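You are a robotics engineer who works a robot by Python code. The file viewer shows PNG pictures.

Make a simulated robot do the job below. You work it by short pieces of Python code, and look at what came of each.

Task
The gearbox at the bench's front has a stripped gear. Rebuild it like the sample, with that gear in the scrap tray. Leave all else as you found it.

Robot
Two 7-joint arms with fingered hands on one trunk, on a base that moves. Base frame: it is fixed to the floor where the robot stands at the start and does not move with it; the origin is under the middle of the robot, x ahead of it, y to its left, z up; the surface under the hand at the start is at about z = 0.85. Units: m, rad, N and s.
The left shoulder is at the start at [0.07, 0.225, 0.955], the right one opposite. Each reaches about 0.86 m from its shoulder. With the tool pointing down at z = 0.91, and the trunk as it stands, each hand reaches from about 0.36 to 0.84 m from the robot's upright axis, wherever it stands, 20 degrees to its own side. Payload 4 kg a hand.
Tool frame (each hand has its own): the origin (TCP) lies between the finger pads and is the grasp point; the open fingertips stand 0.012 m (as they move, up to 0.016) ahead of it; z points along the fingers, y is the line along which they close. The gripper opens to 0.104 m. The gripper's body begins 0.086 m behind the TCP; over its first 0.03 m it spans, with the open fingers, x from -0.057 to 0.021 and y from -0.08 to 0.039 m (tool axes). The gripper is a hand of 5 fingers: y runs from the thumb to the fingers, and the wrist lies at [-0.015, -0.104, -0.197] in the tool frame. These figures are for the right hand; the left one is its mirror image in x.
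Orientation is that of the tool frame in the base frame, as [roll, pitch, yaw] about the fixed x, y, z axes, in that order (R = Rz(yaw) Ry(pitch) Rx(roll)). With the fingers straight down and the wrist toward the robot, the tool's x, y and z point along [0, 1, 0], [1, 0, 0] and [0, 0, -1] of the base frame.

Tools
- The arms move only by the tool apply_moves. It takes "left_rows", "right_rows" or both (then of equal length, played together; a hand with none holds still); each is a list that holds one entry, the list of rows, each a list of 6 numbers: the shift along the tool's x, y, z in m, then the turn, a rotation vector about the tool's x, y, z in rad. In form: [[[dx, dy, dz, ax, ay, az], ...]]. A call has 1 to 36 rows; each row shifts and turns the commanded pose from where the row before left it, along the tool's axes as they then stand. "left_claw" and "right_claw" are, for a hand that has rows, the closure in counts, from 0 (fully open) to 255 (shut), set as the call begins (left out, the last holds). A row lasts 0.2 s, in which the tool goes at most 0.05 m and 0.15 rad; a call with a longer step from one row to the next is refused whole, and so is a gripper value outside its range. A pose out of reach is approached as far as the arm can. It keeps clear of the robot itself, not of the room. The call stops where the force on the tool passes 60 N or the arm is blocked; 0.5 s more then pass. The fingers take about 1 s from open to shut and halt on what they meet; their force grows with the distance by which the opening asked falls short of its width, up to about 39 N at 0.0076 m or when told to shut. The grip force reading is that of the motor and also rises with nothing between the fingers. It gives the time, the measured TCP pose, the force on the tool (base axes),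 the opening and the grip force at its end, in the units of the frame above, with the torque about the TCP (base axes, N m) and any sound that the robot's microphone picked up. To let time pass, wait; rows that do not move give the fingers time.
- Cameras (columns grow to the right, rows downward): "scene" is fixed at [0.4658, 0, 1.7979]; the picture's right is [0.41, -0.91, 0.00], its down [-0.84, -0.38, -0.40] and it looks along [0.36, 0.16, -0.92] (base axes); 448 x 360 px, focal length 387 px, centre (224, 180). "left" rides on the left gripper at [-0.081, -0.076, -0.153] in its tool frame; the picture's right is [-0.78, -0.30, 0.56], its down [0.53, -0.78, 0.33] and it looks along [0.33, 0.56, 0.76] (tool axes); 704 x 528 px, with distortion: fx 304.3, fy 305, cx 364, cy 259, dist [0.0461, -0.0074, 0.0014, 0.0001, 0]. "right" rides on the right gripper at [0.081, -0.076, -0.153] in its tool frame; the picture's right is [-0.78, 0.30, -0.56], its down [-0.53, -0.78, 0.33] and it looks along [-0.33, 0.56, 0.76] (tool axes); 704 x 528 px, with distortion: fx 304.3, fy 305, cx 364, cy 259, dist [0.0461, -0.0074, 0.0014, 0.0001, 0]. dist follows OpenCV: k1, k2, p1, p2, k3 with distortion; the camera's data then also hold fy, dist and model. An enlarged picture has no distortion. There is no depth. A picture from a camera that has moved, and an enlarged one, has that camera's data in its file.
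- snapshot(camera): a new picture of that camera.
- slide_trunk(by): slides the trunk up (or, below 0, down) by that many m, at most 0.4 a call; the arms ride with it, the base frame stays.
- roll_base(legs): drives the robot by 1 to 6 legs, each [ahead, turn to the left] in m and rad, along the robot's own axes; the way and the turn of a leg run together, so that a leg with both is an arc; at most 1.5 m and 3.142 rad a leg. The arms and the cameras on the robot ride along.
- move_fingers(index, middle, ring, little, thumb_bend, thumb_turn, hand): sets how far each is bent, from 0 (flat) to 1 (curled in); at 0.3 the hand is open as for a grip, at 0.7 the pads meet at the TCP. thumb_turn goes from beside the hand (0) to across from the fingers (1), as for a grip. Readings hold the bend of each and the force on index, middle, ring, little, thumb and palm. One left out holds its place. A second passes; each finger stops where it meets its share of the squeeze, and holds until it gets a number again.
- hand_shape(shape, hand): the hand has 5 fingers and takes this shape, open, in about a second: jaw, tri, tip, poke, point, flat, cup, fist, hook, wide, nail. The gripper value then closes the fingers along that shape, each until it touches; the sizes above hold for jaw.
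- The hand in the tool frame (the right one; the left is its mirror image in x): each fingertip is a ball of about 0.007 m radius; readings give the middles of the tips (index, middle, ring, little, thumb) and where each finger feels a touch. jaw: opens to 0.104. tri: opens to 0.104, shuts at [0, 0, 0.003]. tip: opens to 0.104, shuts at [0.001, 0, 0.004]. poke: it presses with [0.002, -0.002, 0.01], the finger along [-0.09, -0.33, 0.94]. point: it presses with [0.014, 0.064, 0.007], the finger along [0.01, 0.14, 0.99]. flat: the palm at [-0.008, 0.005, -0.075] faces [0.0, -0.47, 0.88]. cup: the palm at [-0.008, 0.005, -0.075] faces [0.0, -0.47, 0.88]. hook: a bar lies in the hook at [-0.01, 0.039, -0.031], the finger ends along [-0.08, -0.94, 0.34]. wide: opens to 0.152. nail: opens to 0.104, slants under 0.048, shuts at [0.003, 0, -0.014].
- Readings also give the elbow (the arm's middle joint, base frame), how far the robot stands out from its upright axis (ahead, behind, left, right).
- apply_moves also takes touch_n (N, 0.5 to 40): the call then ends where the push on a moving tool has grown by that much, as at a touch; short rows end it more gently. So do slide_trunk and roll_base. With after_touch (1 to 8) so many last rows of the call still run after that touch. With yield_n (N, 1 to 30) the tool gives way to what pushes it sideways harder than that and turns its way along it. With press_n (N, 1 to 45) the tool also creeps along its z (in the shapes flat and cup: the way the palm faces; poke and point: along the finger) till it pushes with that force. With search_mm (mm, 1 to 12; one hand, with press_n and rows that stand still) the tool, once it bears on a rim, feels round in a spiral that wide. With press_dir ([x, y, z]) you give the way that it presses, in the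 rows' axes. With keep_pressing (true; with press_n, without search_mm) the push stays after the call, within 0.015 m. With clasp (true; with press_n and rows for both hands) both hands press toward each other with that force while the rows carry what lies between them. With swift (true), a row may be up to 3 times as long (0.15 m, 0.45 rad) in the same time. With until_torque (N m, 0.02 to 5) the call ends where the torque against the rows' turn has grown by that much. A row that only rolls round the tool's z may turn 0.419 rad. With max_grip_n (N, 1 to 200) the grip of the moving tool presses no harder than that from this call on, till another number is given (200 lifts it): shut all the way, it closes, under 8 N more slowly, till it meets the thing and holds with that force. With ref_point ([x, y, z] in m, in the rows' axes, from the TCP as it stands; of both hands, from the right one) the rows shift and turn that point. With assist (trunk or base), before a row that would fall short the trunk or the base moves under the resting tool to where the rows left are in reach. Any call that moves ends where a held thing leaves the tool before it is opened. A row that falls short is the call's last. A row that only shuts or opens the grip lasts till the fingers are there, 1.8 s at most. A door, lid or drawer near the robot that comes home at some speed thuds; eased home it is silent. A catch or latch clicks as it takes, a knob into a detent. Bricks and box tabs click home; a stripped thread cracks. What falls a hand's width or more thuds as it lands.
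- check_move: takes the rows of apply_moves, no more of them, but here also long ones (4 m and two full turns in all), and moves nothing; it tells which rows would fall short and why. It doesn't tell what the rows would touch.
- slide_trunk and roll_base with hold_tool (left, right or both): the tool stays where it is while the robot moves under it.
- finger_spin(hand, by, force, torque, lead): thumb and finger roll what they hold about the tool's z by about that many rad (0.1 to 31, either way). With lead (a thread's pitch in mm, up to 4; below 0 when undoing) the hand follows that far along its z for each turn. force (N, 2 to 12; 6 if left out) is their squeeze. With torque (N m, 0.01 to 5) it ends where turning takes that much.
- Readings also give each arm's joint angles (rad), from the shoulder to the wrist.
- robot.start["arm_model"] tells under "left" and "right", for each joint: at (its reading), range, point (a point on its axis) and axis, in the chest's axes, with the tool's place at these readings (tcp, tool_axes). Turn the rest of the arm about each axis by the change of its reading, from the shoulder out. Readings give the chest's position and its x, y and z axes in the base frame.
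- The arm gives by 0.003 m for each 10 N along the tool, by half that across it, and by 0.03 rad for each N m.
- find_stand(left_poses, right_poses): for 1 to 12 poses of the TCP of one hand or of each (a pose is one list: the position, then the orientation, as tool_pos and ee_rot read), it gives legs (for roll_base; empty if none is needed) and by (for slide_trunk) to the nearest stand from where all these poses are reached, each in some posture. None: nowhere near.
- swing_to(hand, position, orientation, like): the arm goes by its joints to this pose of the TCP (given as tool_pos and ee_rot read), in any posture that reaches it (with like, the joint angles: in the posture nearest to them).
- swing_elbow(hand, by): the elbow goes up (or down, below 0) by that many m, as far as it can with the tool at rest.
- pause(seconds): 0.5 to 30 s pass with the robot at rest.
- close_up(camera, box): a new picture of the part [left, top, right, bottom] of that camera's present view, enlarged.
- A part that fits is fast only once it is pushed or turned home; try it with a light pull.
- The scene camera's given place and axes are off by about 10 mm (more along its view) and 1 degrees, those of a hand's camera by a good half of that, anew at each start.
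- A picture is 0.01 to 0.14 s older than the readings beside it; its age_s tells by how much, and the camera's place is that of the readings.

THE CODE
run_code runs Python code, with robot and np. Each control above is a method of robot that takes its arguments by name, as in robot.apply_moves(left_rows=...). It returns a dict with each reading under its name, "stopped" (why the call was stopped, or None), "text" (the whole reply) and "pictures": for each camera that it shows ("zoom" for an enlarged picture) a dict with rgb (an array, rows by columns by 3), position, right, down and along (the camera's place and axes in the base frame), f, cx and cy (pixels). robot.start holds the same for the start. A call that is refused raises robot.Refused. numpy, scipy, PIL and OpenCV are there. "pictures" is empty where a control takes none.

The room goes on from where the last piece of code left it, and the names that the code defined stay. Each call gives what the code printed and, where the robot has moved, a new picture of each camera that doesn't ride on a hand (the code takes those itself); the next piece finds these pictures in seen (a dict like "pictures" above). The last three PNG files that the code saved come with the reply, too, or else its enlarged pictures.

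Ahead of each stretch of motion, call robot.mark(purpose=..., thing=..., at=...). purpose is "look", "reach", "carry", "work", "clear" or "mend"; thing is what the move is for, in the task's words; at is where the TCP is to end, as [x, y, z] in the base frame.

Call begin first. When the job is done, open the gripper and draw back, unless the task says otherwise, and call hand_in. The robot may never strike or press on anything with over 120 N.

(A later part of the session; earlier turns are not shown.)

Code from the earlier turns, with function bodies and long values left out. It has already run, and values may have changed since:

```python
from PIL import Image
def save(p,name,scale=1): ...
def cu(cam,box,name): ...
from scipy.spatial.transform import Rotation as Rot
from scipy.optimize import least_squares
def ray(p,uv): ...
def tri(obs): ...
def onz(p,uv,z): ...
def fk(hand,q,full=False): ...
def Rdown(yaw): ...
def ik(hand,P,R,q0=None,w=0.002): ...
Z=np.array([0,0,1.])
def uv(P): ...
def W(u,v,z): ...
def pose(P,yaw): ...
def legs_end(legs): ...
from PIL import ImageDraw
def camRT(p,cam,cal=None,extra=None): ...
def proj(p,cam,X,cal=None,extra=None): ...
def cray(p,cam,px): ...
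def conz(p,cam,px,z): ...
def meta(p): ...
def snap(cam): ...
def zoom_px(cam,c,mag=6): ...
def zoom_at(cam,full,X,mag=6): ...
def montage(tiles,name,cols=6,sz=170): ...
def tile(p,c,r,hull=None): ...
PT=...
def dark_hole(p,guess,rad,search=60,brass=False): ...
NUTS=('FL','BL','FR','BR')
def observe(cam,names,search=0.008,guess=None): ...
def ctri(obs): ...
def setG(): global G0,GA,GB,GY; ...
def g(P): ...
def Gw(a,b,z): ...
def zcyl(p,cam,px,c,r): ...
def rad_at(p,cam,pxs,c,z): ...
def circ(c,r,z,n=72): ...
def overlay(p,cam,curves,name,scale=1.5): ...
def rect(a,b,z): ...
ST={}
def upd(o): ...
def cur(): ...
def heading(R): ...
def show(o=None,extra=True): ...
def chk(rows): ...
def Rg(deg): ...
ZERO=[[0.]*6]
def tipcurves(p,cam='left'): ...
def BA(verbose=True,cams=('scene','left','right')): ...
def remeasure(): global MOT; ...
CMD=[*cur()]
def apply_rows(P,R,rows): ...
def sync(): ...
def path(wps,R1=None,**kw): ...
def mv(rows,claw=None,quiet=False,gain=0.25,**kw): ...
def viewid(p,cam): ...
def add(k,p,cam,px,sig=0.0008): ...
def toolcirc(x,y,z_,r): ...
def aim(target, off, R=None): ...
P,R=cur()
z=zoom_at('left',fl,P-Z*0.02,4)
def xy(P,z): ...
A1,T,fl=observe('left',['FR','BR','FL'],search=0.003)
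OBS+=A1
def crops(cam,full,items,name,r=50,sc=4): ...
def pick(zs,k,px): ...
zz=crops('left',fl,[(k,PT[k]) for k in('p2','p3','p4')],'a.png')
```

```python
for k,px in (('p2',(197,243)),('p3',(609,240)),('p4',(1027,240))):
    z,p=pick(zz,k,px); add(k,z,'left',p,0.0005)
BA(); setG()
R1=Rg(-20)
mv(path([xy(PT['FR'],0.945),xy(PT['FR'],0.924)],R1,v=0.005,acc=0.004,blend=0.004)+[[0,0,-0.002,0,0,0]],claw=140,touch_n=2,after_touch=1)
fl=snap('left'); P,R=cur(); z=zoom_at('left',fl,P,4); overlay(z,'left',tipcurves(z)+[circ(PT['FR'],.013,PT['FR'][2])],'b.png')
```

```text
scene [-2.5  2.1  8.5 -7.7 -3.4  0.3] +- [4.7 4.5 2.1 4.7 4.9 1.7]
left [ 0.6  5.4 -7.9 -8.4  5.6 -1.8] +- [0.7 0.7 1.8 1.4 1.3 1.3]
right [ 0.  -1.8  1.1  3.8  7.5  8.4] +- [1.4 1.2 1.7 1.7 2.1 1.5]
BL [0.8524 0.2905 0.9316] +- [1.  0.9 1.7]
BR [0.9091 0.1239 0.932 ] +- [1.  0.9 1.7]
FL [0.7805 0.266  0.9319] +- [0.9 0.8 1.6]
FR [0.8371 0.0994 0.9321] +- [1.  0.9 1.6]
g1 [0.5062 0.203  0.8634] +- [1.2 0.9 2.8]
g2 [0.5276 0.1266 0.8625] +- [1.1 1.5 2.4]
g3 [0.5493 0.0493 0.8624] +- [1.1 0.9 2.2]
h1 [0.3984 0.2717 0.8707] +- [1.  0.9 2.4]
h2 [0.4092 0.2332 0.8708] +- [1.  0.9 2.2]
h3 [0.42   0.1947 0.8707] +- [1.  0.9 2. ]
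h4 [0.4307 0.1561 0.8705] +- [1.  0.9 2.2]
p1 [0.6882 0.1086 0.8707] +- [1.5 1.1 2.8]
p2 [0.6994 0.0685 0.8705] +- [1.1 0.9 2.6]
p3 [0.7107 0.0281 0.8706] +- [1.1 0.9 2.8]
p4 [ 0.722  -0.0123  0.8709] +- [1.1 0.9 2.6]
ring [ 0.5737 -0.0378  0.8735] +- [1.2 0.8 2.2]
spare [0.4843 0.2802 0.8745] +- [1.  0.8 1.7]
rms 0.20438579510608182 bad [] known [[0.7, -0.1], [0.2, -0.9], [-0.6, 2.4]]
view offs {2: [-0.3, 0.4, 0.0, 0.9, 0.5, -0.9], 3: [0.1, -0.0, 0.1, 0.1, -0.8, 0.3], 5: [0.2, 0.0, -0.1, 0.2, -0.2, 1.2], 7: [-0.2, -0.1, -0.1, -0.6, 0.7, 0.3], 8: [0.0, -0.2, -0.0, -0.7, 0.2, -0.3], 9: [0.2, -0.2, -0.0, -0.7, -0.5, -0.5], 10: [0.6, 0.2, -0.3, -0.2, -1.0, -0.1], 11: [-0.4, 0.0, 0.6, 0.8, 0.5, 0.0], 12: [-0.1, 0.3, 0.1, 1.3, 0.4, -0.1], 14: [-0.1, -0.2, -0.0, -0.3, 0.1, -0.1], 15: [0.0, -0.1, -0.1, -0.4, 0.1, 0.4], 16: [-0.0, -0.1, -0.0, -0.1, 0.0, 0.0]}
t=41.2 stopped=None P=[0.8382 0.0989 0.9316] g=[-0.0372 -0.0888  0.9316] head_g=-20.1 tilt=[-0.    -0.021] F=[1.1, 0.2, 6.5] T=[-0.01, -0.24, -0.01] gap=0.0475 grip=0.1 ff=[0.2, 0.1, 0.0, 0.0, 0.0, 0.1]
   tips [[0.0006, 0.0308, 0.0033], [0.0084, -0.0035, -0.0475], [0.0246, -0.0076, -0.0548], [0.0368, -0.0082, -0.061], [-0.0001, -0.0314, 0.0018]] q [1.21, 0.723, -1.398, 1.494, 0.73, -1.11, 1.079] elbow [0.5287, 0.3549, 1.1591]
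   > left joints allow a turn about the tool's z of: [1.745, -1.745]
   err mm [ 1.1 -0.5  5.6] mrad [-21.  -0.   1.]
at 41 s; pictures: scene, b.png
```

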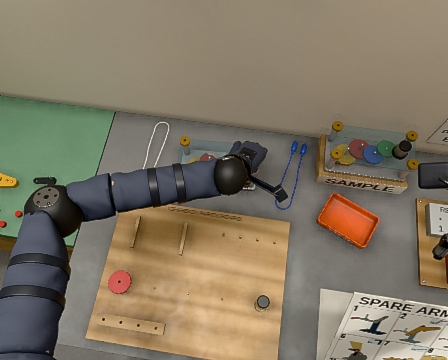

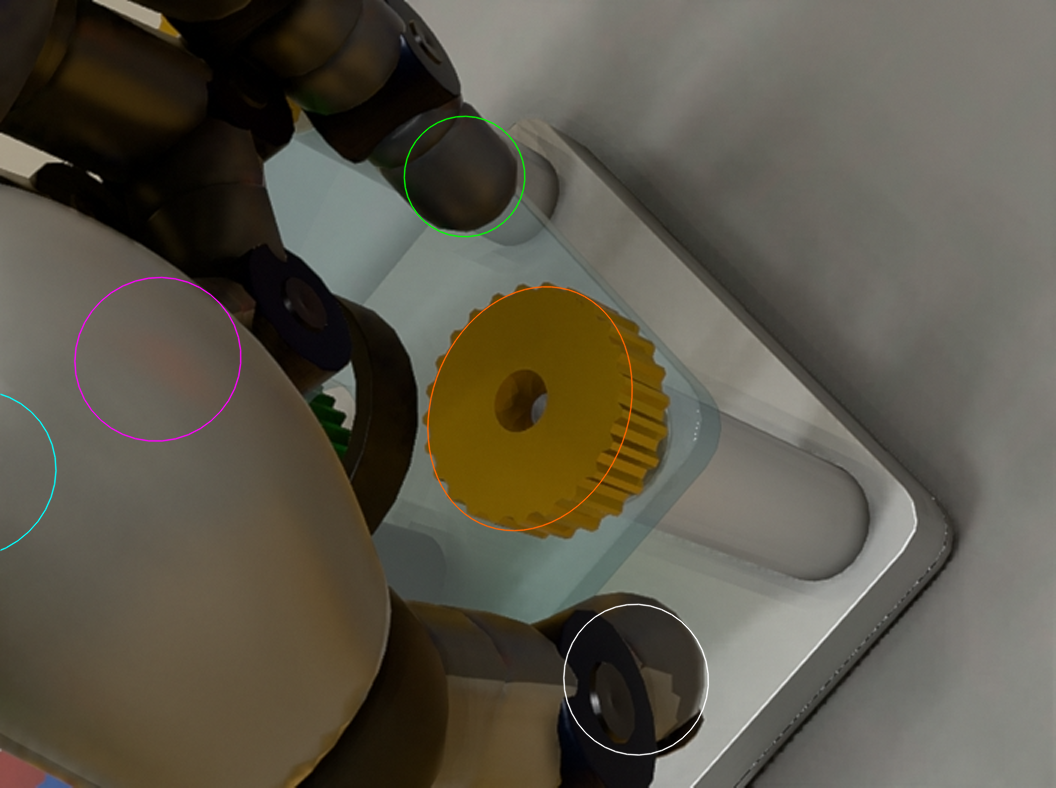

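```python
ZPRI=[('FR',0.9343,0.0008)]
BA(); setG()
CMD[0]=xy(PT['FR'],0.926)+np.array([0.0,0.0,0]); CMD[0][:2]=[0.8371,0.0994]; CMD[1]=Rg(-20)
mv(path([xy(PT['FR'],0.934)],Rg(-20),v=0.005,acc=0.004))
def nutpos(k,zguess=None,search=0.004):
    fl=snap('left'); X=PT[k] if zguess is None else xy(PT[k],zguess); z=zoom_at('left',fl,X); R,t=camRT(z,'left'); sc=z['f']/((X-t)@R[:,2])
    h=dark_hole(z,proj(z,'left',X),0.003*sc,search*sc,brass=True); o,d=cray(z,'left',h[0])
    # height at which the ray passes nearest to the stud's axis
    tt=((PT[k]-o)[:2]@d[:2])/(d[:2]@d[:2]); Q=o+tt*d
    return z,h,Q
z,h,Q=nutpos('FR'); print(Q,PT['FR']); overlay(z,'left',tipcurves(z)+[circ(PT['FR'],.013,PT['FR'][2])],'b.png')
```

```text
scene [-2.4  2.4  6.7 -7.5 -3.3  0.7] +- [4.7 4.5 1.5 4.7 4.9 1.7]
left [ 0.3  5.2 -9.7 -7.9  5.5 -1.6] +- [0.6 0.7 1.1 1.4 1.3 1.3]
right [ 1.  -1.5 -0.4  3.5  8.   8.8] +- [1.1 1.2 1.2 1.7 2.  1.5]
BL [0.8519 0.2899 0.9334] +- [0.8 0.7 0.9]
BR [0.9084 0.1233 0.9337] +- [0.8 0.8 0.8]
FL [0.78   0.2655 0.9335] +- [0.8 0.7 0.8]
FR [0.8365 0.0988 0.9339] +- [0.8 0.7 0.8]
g1 [0.5056 0.2025 0.865 ] +- [1.1 0.9 2.5]
g2 [0.527  0.1262 0.8642] +- [1.  1.5 2. ]
g3 [0.5487 0.0488 0.8641] +- [1.  0.8 1.8]
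h1 [0.3979 0.2713 0.8723] +- [0.9 0.8 2. ]
h2 [0.4087 0.2328 0.8724] +- [0.9 0.8 1.7]
h3 [0.4194 0.1942 0.8723] +- [0.9 0.8 1.5]
h4 [0.4301 0.1557 0.8721] +- [0.9 0.8 1.8]
p1 [0.6875 0.108  0.8724] +- [1.4 1.1 2.5]
p2 [0.6987 0.068  0.8721] +- [0.9 0.9 2.3]
p3 [0.71   0.0277 0.8722] +- [0.9 0.8 2.5]
p4 [ 0.7213 -0.0128  0.8724] +- [0.9 0.8 2.3]
ring [ 0.573  -0.0382  0.8752] +- [1.1 0.7 1.7]
spare [0.4838 0.2797 0.8761] +- [0.9 0.7 1.2]
rms 0.21327394546305511 bad [] known [[1.0, 0.2], [0.6, -0.7], [-0.4, 2.1]]
view offs {2: [-0.3, 0.4, 0.0, 0.9, 0.4, -0.9], 3: [0.1, 0.0, 0.1, 0.2, -0.9, 0.2], 5: [0.2, 0.0, -0.2, 0.2, -0.2, 1.2], 7: [-0.2, -0.1, -0.2, -0.5, 0.7, 0.3], 8: [0.0, -0.2, 0.0, -0.8, 0.2, -0.4], 9: [0.2, -0.2, -0.0, -0.8, -0.5, -0.5], 10: [0.5, 0.2, -0.2, -0.1, -0.8, -0.1], 11: [-0.5, 0.1, 0.7, 0.9, 0.5, 0.1], 12: [-0.1, 0.3, 0.1, 1.2, 0.5, -0.1], 14: [0.0, -0.3, -0.0, -0.4, 0.0, -0.2], 15: [0.1, -0.1, -0.0, -0.4, 0.0, 0.4], 16: [-0.0, -0.1, -0.0, -0.2, 0.0, 0.0]}
t=42.2 stopped=None P=[0.8359 0.0997 0.9367] g=[-0.0382 -0.087   0.9367] head_g=-20.1 tilt=[-0.001 -0.008] F=[-0.3, 0.6, 0.1] T=[-0.01, -0.01, -0.02] gap=0.0472 grip=0.1 ff=[0.0, 0.0, 0.0, 0.1, 0.0, 0.1]
   tips [[0.0006, 0.0308, 0.0033], [0.0084, -0.0035, -0.0475], [0.0258, -0.008, -0.0558], [0.0368, -0.0082, -0.061], [-0.0001, -0.0314, 0.0018]] q [1.218, 0.726, -1.391, 1.501, 0.75, -1.127, 1.068] elbow [0.533, 0.3534, 1.1618]
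   > left joints allow a turn about the tool's z of: [1.745, -1.92]
   err mm [-0.6  0.9  2.7] mrad [-8. -1.  2.]
[0.8361 0.0992 0.934 ] [0.8365 0.0988 0.9339]
at 42 s; pictures: scene, b.png
```

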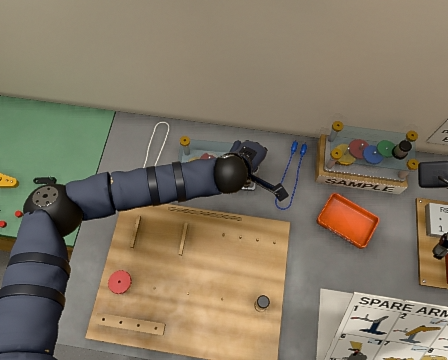

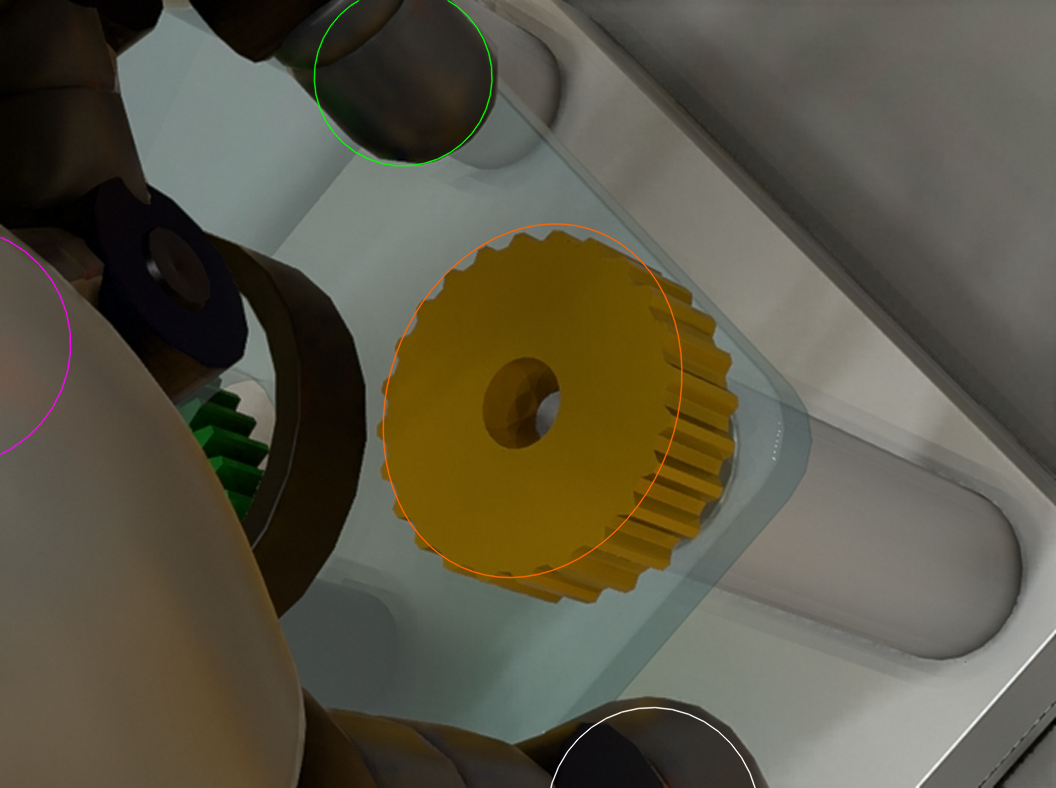

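```python
_mv=mv
def mv(rows,claw=None,quiet=False,gain=0.7,**kw): return _mv(rows,claw,quiet,gain,**kw)
sync()
mv(path([np.array([0.8363,0.099,0.9342])],Rg(-20),v=0.005,acc=0.004))
robot.mark(purpose='work',thing='front right nut',at=xy(PT['FR'],0.942).tolist())
o=upd(robot.finger_spin(hand='left',by=-6.3,force=8,lead=-1.5)); show(); sync()
z,h,Q=nutpos('FR'); print(Q,PT['FR']); overlay(z,'left',tipcurves(z)+[circ(PT['FR'],.013,PT['FR'][2])],'b.png')
```

```text
t=42.9 stopped=None P=[0.8377 0.0982 0.9338] g=[-0.037  -0.089   0.9338] head_g=-20.0 tilt=[0.    0.002] F=[-0.4, -0.4, 1.6] T=[0.02, -0.02, -0.02] gap=0.0472 grip=0.0 ff=[0.0, 0.0, 0.0, 0.0, 0.1, 0.0]
   tips [[0.0006, 0.0308, 0.0033], [0.0084, -0.0035, -0.0475], [0.0248, -0.0089, -0.0546], [0.0368, -0.0082, -0.061], [-0.0001, -0.0314, 0.0018]] q [1.216, 0.717, -1.393, 1.487, 0.756, -1.126, 1.061] elbow [0.5315, 0.3541, 1.1583]
   > left joints allow a turn about the tool's z of: [1.745, -1.745]
   err mm [ 1.4 -0.8 -0.4] mrad [2. 0. 1.]
t=96.9 stopped=the grip shut on nothing P=[0.8453 0.0942 0.9469] g=[-0.0311 -0.0952  0.9469] head_g=60.2 tilt=[0.03 0.04] F=[-0.9, 1.0, -0.3] T=[-0.02, -0.02, -0.02] gap=0.0011 grip=3.7 ff=[1.0, 0.1, 0.0, 0.0, 0.0, 0.0]
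   tips [[-0.0031, 0.0056, 0.0038], [0.0093, -0.0038, -0.0463], [0.0252, -0.0073, -0.0551], [0.0374, -0.0094, -0.0612], [-0.0002, -0.0113, 0.0036]] q [1.18, 0.129, -0.948, 0.764, 0.283, -1.946, 1.883] elbow [0.5653, 0.169, 1.1316]
   > left_touch: [[-0.004, 0.0094, 0.0126], -, -, -, -]
   > fingers rolled: -4.555
   > strokes: 6
   > stopped: the grip shut on nothing
[0.8357 0.0982 0.9336] [0.8365 0.0988 0.9339]
at 97 s; pictures: scene, b.png
```

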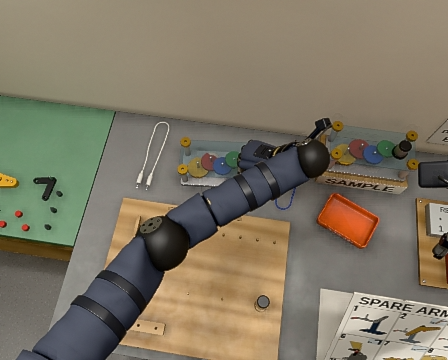

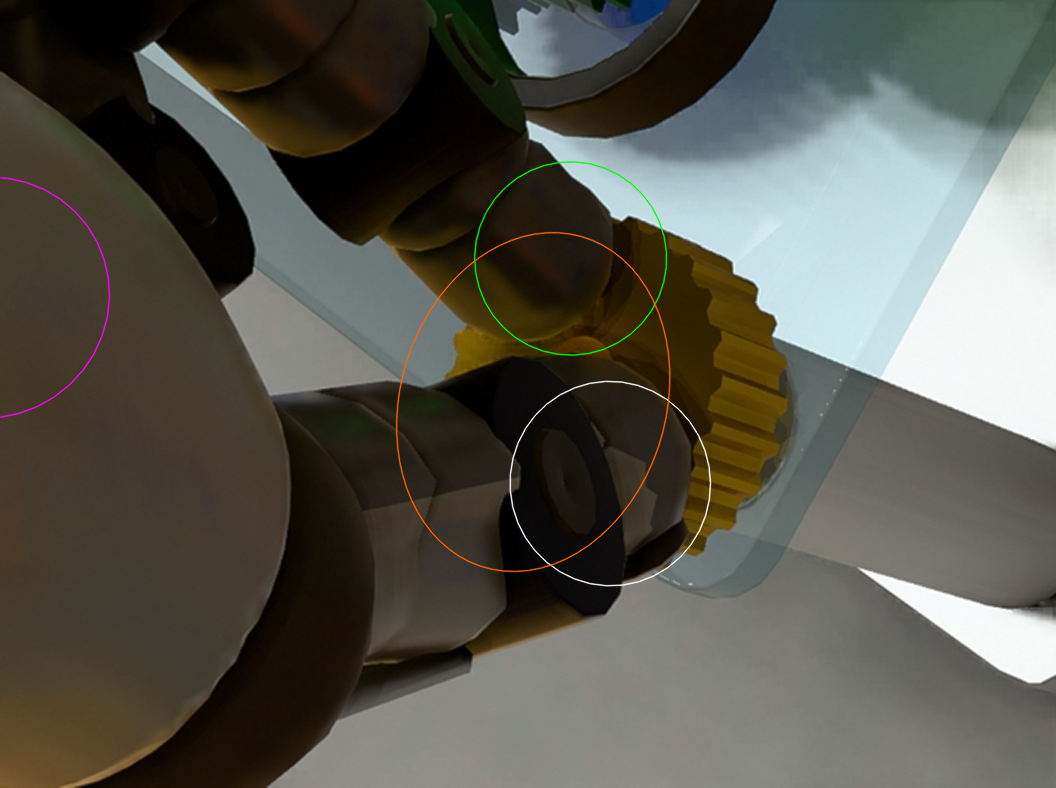

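```python
print(ST['text'])
A1,T,fs=observe('scene',['FL','BL','FR','BR'],search=0.01)
for a in A1:
    X=conz(a['p'],'scene',a['px'],PT[a['k']][2]); print(a['k'],np.round((X-PT[a['k']])*1000,1))
A2,T2,fl=observe('left',['FL','BL','BR'],search=0.008)
for a in A2:
    X=conz(a['p'],'left',a['px'],PT[a['k']][2]); print(a['k'],np.round((X-PT[a['k']])*1000,1))
montage(T+T2,'a.png'); save(fl,'l.png'); zs=zoom_at('scene',fs,Gw(0,0,0.92),4); save(zs,'b.png',2)
```

```text
clock: 96.9
left_tool_pos: [0.8453, 0.0942, 0.9469]
left_ee_rot: [3.12, -0.045, 2.95]
left_wrist_force: [-0.9, 1.0, -0.3]
left_ft_torque: [-0.02, -0.02, -0.02]
left_finger_gap: 0.0011
left_gripper_force: 3.7
left_shape: tip
left_bend: [0.68, 0.93, 0.95, 0.96, 0.68, 1.0]
left_finger forces: [1.0, 0.1, 0.0, 0.0, 0.0, 0.0]
left_fingertips: [[-0.0031, 0.0056, 0.0038], [0.0093, -0.0038, -0.0463], [0.0252, -0.0073, -0.0551], [0.0374, -0.0094, -0.0612], [-0.0002, -0.0113, 0.0036]]
left_touch: [[-0.004, 0.0094, 0.0126], -, -, -, -]
left_joint angles: [1.18, 0.129, -0.948, 0.764, 0.283, -1.946, 1.883]
left_elbow: [0.5653, 0.169, 1.1316]
right_tool_pos: [0.7259, -0.2055, 1.3195]
right_ee_rot: [-3.141, -0.001, 1.393]
right_wrist_force: [-1.0, 0.3, -0.1]
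right_ft_torque: [0.02, -0.01, -0.01]
right_finger_gap: 0.1037
right_gripper_force: 0.0
right_shape: jaw
right_bend: [0.3, 0.3, 0.3, 0.3, 0.3, 0.97]
right_finger forces: [0.0, 0.0, 0.0, 0.1, 0.1, 0.1]
right_fingertips: [[0.0063, 0.0579, 0.0028], [-0.0116, 0.0591, 0.0034], [-0.0278, 0.0593, -0.0003], [-0.0434, 0.0574, -0.019], [-0.0002, -0.0592, 0.0024]]
right_joint angles: [1.672, 0.237, -0.791, 1.365, 0.86, -1.984, 0.756]
right_elbow: [0.4824, -0.3645, 1.2935]
trunk travel left (down, up): [-0.742, 0.198]
robot x, y, heading: [0.1472, -0.0123, -0.181]
stands out: [0.709, 0.27, 0.332, 0.368]
chest position: [0.1463, -0.0128, 1.2474]
chest axes: [[0.9843, -0.1763, 0.0], [0.1763, 0.9843, 0.0002], [0.0, -0.0001, 1.0]]
fingers rolled: -4.555
strokes: 6
stopped: the grip shut on nothing
FL [-0.6 -6.3  0. ]
BL [-1.9 -2.8  0. ]
FR [-0.3  5.   0. ]
BR [ 6.8 -5.7  0. ]
FL [ 6.6 -7.6  0. ]
BL [-4.4 -0.6  0. ]
BR [3.6 1.1 0. ]
at 97 s; pictures: a.png, l.png, b.png
```

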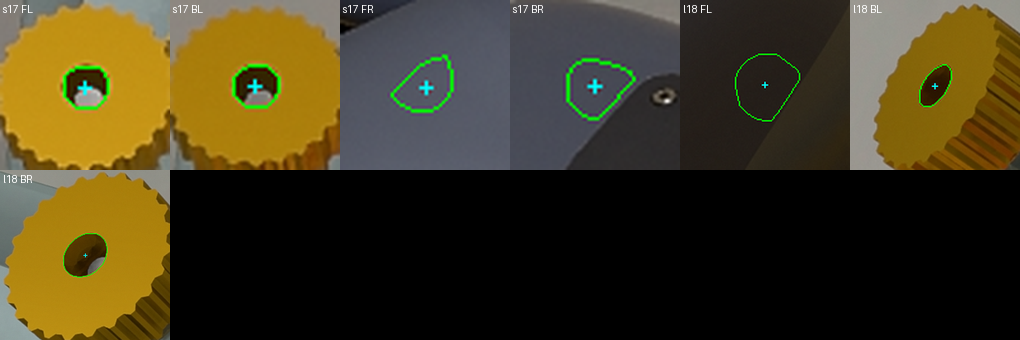

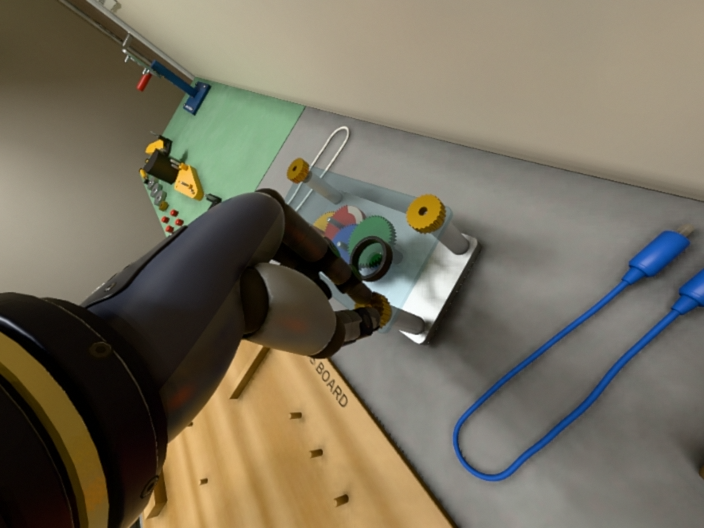

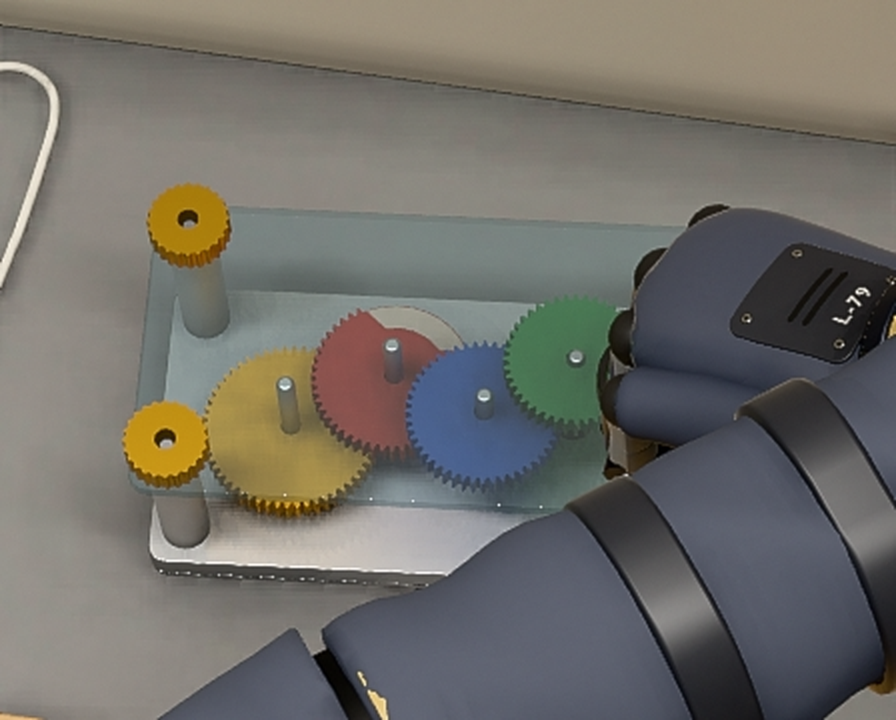

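```python
fl_side=fl; sideA=[a for a in A2 if a['k'] in('BL','BR')]; sceneA=[a for a in A1 if a['k'] in('FL','BL')]
zz=crops('left',fl,[(k,PT[k]) for k in('p1','p2','p3','g2')],'a.png',r=50,sc=3)
z=zoom_at('left',fl,Gw(0,-0.05,0.91),4); save(z,'b.png',1.5)
```

```text
at 97 s; pictures: a.png, b.png
```

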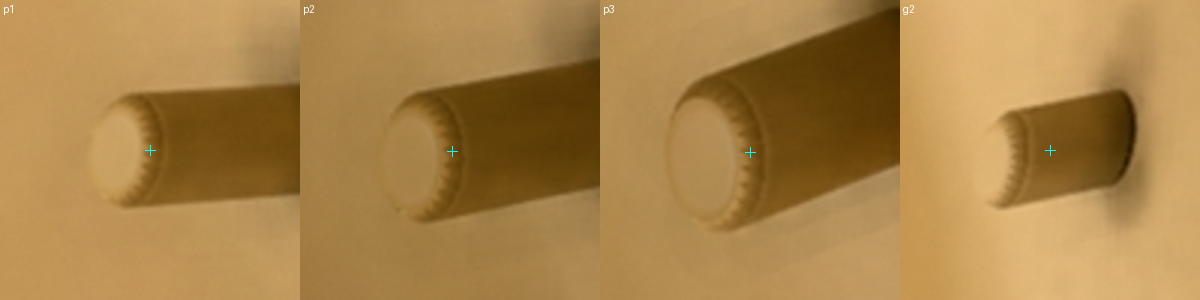

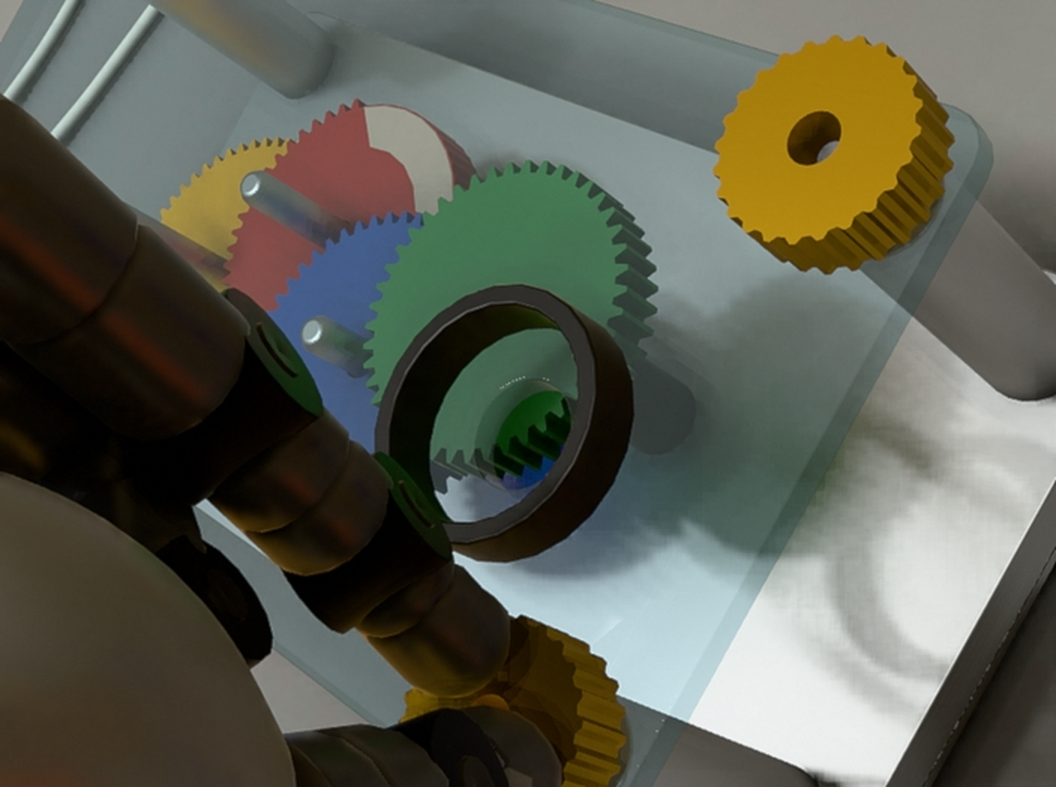

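```python
for k,px in (('p1',(116,155)),('p2',(411,158)),('p3',(700,158)),('g2',(993,162))):
    z,p=pick(zz,k,px); add(k,z,'left',p,0.0005)
for o_ in OBS:
    if o_['k'] in NUTS: o_['k']+='0'
for k in NUTS: PT[k+'0']=PT[k].copy()
ZPRI=[('FR0',0.9343,0.0008)]
for a in sideA+sceneA: 
    b=dict(a); b['k']=a['k']+'1'; b['view']=viewid(a['p'],a['cam']); PT[b['k']]=PT[a['k']].copy(); OBS.append(b)
BA()
NZ=np.mean([PT[k+'0'][2] for k in NUTS]); NL={'FL':(-0.038,0.088),'BL':(0.038,0.088),'FR':(-0.038,-0.088),'BR':(0.038,-0.088)}
def fitG(obs,zs=None,verbose=True):
    # obs: list of (p,cam,local(a,b,z),px); fits the gearbox's place on the bench
    global G0,GA,GB,GY
    def f(x):
        A=np.array([np.cos(x[2]),np.sin(x[2]),0]);B=np.array([-A[1],A[0],0]); r=[]
        for p,cam,l,px in obs:
            X=np.array([x[0],x[1],l[2]])+A*l[0]+B*l[1]; R,t=camRT(p,cam); d=(X-t)@R[:,2]
            r.append((proj(p,cam,X)-px)/p['f']*d*1000)
        return np.r_[np.concatenate(r),(x[2]-GY)*1.0]
    s=least_squares(f,[G0[0],G0[1],GY],x_scale=1e-3); old=(G0.copy(),GY)
    G0=np.array([s.x[0],s.x[1],0]); GY=s.x[2]; GA=np.array([np.cos(GY),np.sin(GY),0]); GB=np.array([-GA[1],GA[0],0])
    for k in NUTS: PT[k]=Gw(*NL[k],NZ)
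    if verbose: print('G',G0[:2],round(np.degrees(GY),2),'moved mm',np.round((G0-old[0])[:2]*1000,1),'deg',round(np.degrees(GY-old[1]),2),'res',np.round(s.fun[:-1],2))
fitG([(a['p'],a['cam'],(*NL[a['k']],NZ),a['px']) for a in sideA+sceneA]); print({k:PT[k] for k in NUTS})
q=np.array(ST['left_joint angles']); Rb=np.array(ST['chest axes']).T; Rb=Rot.from_euler('z',-0.179).as_matrix(); C=np.array([0.1463,-0.0125,1.2474])
for k in NUTS:
    out=[]
    for h in (-130,-110,-90,-60,-30,0,20,40):
        qq,e,er=ik('left',Rb.T@(xy(PT[k],0.935)-C),Rb.T@Rg(h),[1.2,0.72,-1.39,1.49,0.75,-1.1,1.06]); out.append(f"{h}: {e*1000:.0f} e{qq[3]:.2f} q5 {qq[4]:.1f} q6 {qq[5]:.1f} q7 {qq[6]:.1f}")
    print(k,' | '.join(out))
sync(); rows=path([CMD[0]+Z*0.004,xy(PT['FR'],0.952)],Rg(-95),w=0.14,rspan=(0.0,1)); chk(rows)
```

```text
scene [-3.5  2.8  5.3 -8.2 -2.2  0.4] +- [4.6 4.5 1.3 4.6 4.8 1.6]
left [  0.4   5.4 -11.1  -8.6   6.4  -1.9] +- [0.6 0.6 0.8 1.3 1.3 1.2]
right [ 1.3 -0.7 -1.8  2.8  8.5  8.6] +- [1.1 1.1 1.  1.7 2.  1.5]
BL0 [0.8507 0.2894 0.9337] +- [0.5 0.5 0.8]
BL1 [0.8484 0.2863 0.9345] +- [0.5 0.6 0.9]
BR0 [0.9073 0.1227 0.9341] +- [0.5 0.5 0.7]
FL0 [0.7787 0.2649 0.934 ] +- [0.5 0.5 0.7]
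FR0 [0.8354 0.0983 0.9343] +- [0.5 0.5 0.7]
g1 [0.5042 0.2019 0.8658] +- [0.8 0.7 2.5]
g2 [0.5255 0.1252 0.8665] +- [0.6 0.6 1. ]
g3 [0.5471 0.0481 0.8665] +- [0.6 0.6 1.4]
h1 [0.3965 0.2707 0.8732] +- [0.6 0.6 1.9]
h2 [0.4073 0.2321 0.8734] +- [0.5 0.6 1.7]
h3 [0.418  0.1936 0.8733] +- [0.5 0.6 1.4]
h4 [0.4288 0.1551 0.8732] +- [0.5 0.6 1.7]
p1 [0.6861 0.1075 0.873 ] +- [0.5 0.4 0.8]
p2 [0.6974 0.0673 0.873 ] +- [0.6 0.5 1. ]
p3 [0.7087 0.0269 0.8734] +- [0.6 0.5 1. ]
p4 [ 0.72   -0.0136  0.8732] +- [0.6 0.6 2.2]
ring [ 0.5713 -0.0385  0.8776] +- [0.7 0.5 1.3]
spare [0.4824 0.2791 0.8769] +- [0.5 0.6 1.1]
rms 0.22239088976046711 bad [] known [[0.7, -0.1], [0.4, -1.0], [-0.8, 1.3]]
view offs {2: [-0.3, 0.4, 0.0, 1.0, 0.6, -0.9], 3: [0.1, -0.0, 0.1, 0.2, -0.7, 0.1], 5: [0.2, 0.1, -0.2, 0.4, -0.3, 1.2], 7: [-0.1, -0.0, -0.1, -0.5, 0.6, 0.6], 8: [0.1, -0.2, 0.0, -0.9, -0.2, -0.4], 9: [0.2, -0.3, -0.0, -1.0, -0.8, -0.6], 10: [0.3, 0.4, -0.3, -0.0, -0.6, -0.1], 11: [-0.7, 0.2, 0.5, 1.0, 0.8, 0.1], 12: [-0.2, 0.3, 0.1, 1.5, 0.8, -0.1], 14: [0.1, -0.3, 0.2, 0.0, -0.3, -0.3], 15: [0.0, -0.2, -0.1, -0.5, 0.1, 0.3], 16: [-0.1, -0.2, -0.0, -0.3, 0.2, 0.1], 19: [0.2, -0.1, -0.2, -0.3, -0.9, 0.3]}
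G [0.8451 0.191 ] 21.42 moved mm [ 0.9 -3.4] deg 2.68 res [ 0.65  0.1   0.61  0.1  -0.49  0.23 -0.37  0.16]
{'FL': array([0.7776, 0.259 , 0.934 ]), 'BL': array([0.8484, 0.2867, 0.934 ]), 'FR': array([0.8419, 0.0952, 0.934 ]), 'BR': array([0.9126, 0.1229, 0.934 ])}
FL -130: 0 e0.83 q5 2.0 q6 -1.6 q7 -1.8 | -110: 0 e1.06 q5 1.9 q6 -1.4 q7 -1.4 | -90: 0 e1.28 q5 1.8 q6 -1.1 q7 -1.0 | -60: 0 e1.55 q5 1.5 q6 -0.8 q7 -0.2 | -30: 0 e1.73 q5 0.9 q6 -0.9 q7 0.7 | 0: 0 e1.77 q5 0.7 q6 -1.3 q7 1.4 | 20: 0 e1.71 q5 0.7 q6 -1.4 q7 1.7 | 40: 0 e1.60 q5 0.9 q6 -1.6 q7 2.1
BL -130: 6 e0.13 q5 2.0 q6 -1.6 q7 -2.1 | -110: 1 e0.14 q5 1.9 q6 -1.6 q7 -1.8 | -90: 0 e0.73 q5 1.7 q6 -1.3 q7 -1.3 | -60: 0 e1.15 q5 1.6 q6 -0.9 q7 -0.5 | -30: 0 e1.38 q5 1.0 q6 -0.9 q7 0.4 | 0: 0 e1.44 q5 0.8 q6 -1.1 q7 1.1 | 20: 0 e1.38 q5 0.8 q6 -1.3 q7 1.5 | 40: 0 e1.25 q5 0.9 q6 -1.5 q7 1.8
FR -130: 1 e0.14 q5 1.9 q6 -1.6 q7 -1.9 | -110: 0 e0.75 q5 1.8 q6 -1.3 q7 -1.3 | -90: 0 e1.05 q5 1.7 q6 -1.0 q7 -0.8 | -60: 0 e1.33 q5 1.2 q6 -0.9 q7 0.0 | -30: 0 e1.46 q5 0.8 q6 -1.1 q7 0.8 | 0: 0 e1.41 q5 0.7 q6 -1.3 q7 1.5 | 20: 0 e1.29 q5 0.9 q6 -1.5 q7 1.8 | 40: 0 e1.09 q5 1.0 q6 -1.6 q7 2.1
BR -130: 13 e0.13 q5 2.1 q6 -1.3 q7 -1.9 | -110: 7 e0.13 q5 2.1 q6 -1.3 q7 -1.7 | -90: 1 e0.14 q5 1.9 q6 -1.2 q7 -1.3 | -60: 0 e0.88 q5 1.4 q6 -0.9 q7 -0.3 | -30: 0 e1.08 q5 0.9 q6 -1.0 q7 0.6 | 0: 0 e1.04 q5 0.7 q6 -1.2 q7 1.2 | 20: 0 e0.88 q5 0.8 q6 -1.4 q7 1.5 | 40: 0 e0.56 q5 0.8 q6 -1.5 q7 1.7
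22 rows; every row is in reach
left fingertips at the last pose, as now bent (base frame): [[0.842, 0.089, 0.948], [0.848, 0.102, 0.999], [0.864, 0.109, 1.007], [0.875, 0.115, 1.014], [0.839, 0.106, 0.949]]
at 97 s; pictures: scene
```

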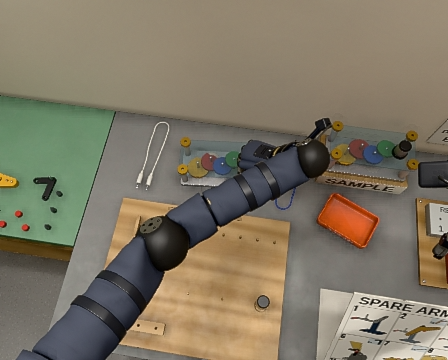

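```python
robot.mark(purpose='mend',thing='front right nut',at=xy(PT['FR'],0.934).tolist())
rows=[[0,0,-0.004,0,0,0]]; st=apply_rows(CMD[0],CMD[1],rows)
rows+=path([xy(PT['FR'],0.950)],Rg(-92),w=0.145,start=st)
mv(rows,claw=165)
A2,T2,fl=observe('left',NUTS,search=0.004); montage(T2,'a.png')
z,h,Q=nutpos('FR'); print(Q,PT['FR']); overlay(z,'left',tipcurves(z)+[circ(PT['FR'],.013,NZ)],'b.png'); save(fl,'l.png')
```

```text
t=101.6 stopped=None P=[0.8424 0.0956 0.95  ] g=[-0.0374 -0.0878  0.95  ] head_g=-91.9 tilt=[-0.002 -0.003] F=[0.6, 0.1, 0.6] T=[0.02, -0.01, -0.01] gap=0.0378 grip=0.1 ff=[0.0, 0.0, 0.0, 0.0, 0.0, 0.0]
   tips [[0.0005, 0.0248, 0.0044], [0.0093, -0.0038, -0.0463], [0.0252, -0.0073, -0.0551], [0.0374, -0.0094, -0.0612], [0.0, -0.027, 0.0024]] q [1.084, 0.606, -0.916, 1.052, 1.513, -1.201, -0.829] elbow [0.5342, 0.3288, 1.1271]
   > left joints allow a turn about the tool's z of: [0.524, -2.967]
   err mm [0.5 0.4 0. ] mrad [-3.  2. -1.]
[0.8421 0.0955 0.935 ] [0.8419 0.0952 0.934 ]
at 102 s; pictures: scene, a.png, b.png, l.png
```

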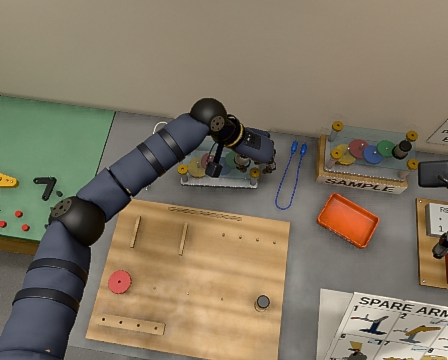

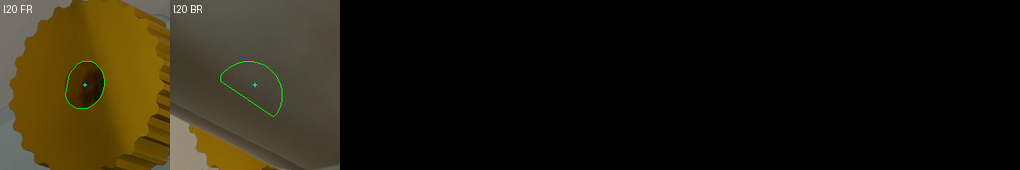

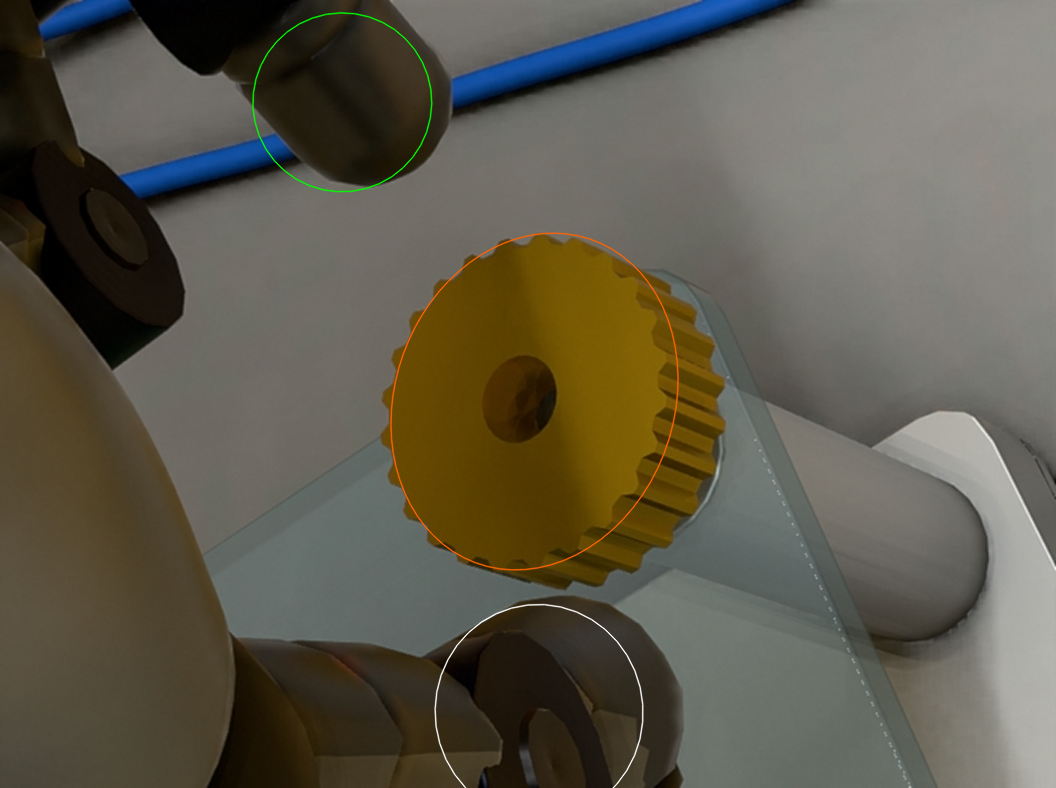

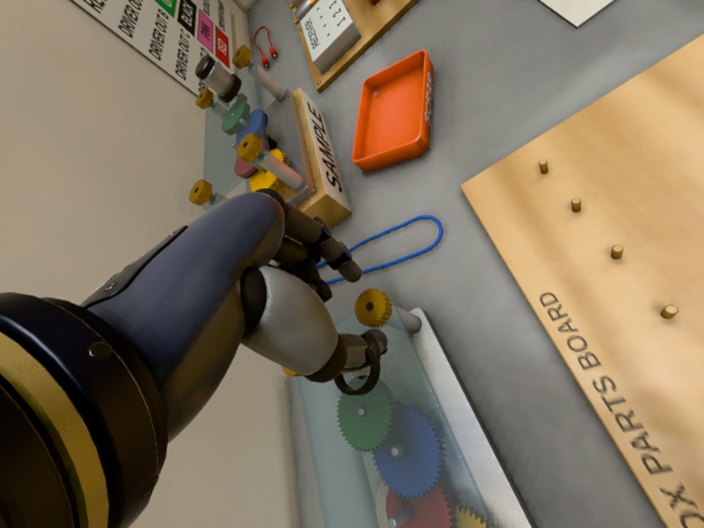

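```python
zz=crops('left',fl,[(k,PT[k]) for k in('p1','p2','p3','p4')],'c.png',r=50,sc=3)
def roll_rows(ang,lead=0.0,wmax=0.2):
    # ang>0: anticlockwise seen from above; lead in m per turn (rises when undoing)
    for n in range(1,40):
        k=np.arange(n)+0.5; prof=np.minimum(np.minimum(k,n-k)*wmax*0.8+0.01,wmax)
        if prof.sum()>=abs(ang): break
    a=prof/prof.sum()*ang
    return [[0,0,-lead*x/(2*np.pi),0,0,-x] for x in a]
robot.mark(purpose='work',thing='front right nut',at=xy(PT['FR'],0.935).tolist())
mv(path([np.array([0.8421,0.0954,0.9345])],Rg(-92),v=0.008,acc=0.005))
z0,h,Q=nutpos('FR'); print('nut',Q)
mv(ZERO*2,claw=255,max_grip_n=9)
mv(roll_rows(np.radians(92),0.0015),gain=0)
z,h,Q=nutpos('FR'); print('nut',Q); overlay(z,'left',tipcurves(z)+[circ(PT['FR'],.013,NZ)],'b.png')
A2,T2,fl=observe('left',('BR','FL','BL'),search=0.004); montage(T2,'a.png')
for a in A2: print(a['k'],np.round((conz(a['p'],'left',a['px'],NZ)-PT[a['k']])*1000,1))
```

```text
t=102.6 stopped=None P=[0.8404 0.0962 0.9333] g=[-0.039  -0.0865  0.9333] head_g=-91.8 tilt=[-0.002 -0.003] F=[0.2, 0.5, -0.6] T=[0.01, 0.0, 0.03] gap=0.0378 grip=0.0 ff=[0.0, 0.1, 0.1, 0.0, 0.0, 0.0]
   tips [[0.0005, 0.0248, 0.0044], [0.0093, -0.0038, -0.0463], [0.0252, -0.0073, -0.0551], [0.0374, -0.0094, -0.0612], [0.0, -0.027, 0.0024]] q [1.063, 0.595, -0.916, 1.031, 1.508, -1.178, -0.852] elbow [0.5335, 0.3229, 1.1221]
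   > left joints allow a turn about the tool's z of: [0.524, -2.967]
   err mm [-1.7  0.8 -1.2] mrad [-3.  2. -3.]
nut [0.843  0.0974 0.9329]
t=104.5 stopped=None P=[0.8408 0.0961 0.9334] g=[-0.0387 -0.0867  0.9334] head_g=-91.7 tilt=[-0.002 -0.002] F=[-0.2, -1.1, -0.5] T=[-0.02, 0.0, 0.02] gap=0.0232 grip=9.2 ff=[8.5, 0.0, 0.1, 0.0, 7.2, 0.0]
   tips [[-0.0009, 0.0189, 0.0042], [0.0074, -0.0032, -0.0538], [0.0247, -0.0067, -0.062], [0.0366, -0.0088, -0.0674], [-0.0003, -0.0172, 0.0028]] q [1.065, 0.593, -0.916, 1.03, 1.508, -1.178, -0.852] elbow [0.5335, 0.3229, 1.1221]
   > left_mean force: [0.02, -0.34, -0.2]
   > left_touch: [[-0.0003, 0.0139, 0.0041], -, -, -, [0.0001, -0.0122, 0.0032]]
   > left joints allow a turn about the tool's z of: [0.524, -2.967]
   err mm [-0.1  0.1 -0.3] mrad [-1. -0. -3.]
t=106.9 stopped=None P=[0.8404 0.0945 0.9338] g=[-0.0396 -0.0881  0.9338] head_g=-0.1 tilt=[ 0.    -0.003] F=[2.2, -2.5, 1.7] T=[0.02, -0.01, -0.01] gap=0.0236 grip=9.1 ff=[8.9, 0.1, 0.1, 0.0, 7.9, 0.0]
   tips [[-0.0009, 0.0189, 0.0042], [0.0082, -0.0021, -0.0587], [0.0252, -0.0052, -0.0651], [0.0373, -0.0055, -0.0688], [-0.0005, -0.0172, 0.0033]] q [0.997, 0.524, -1.007, 1.417, 0.428, -1.504, 1.239] elbow [0.5301, 0.2995, 1.0966]
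   > left_touch: [[-0.0008, 0.0142, 0.0047], -, -, -, [-0.0016, -0.0125, 0.0024]]
   > left joints allow a turn about the tool's z of: [2.094, -1.396]
   err mm [-0.4 -1.6 -0.1] mrad [-2.  1.  6.]
nut [0.8427 0.0948 0.9352]
BR [0.6 0.1 0. ]
FL [-1.4 -7.4  0. ]
BL [-2.3  5.4  0. ]
at 107 s; pictures: scene, c.png, b.png, a.png
```

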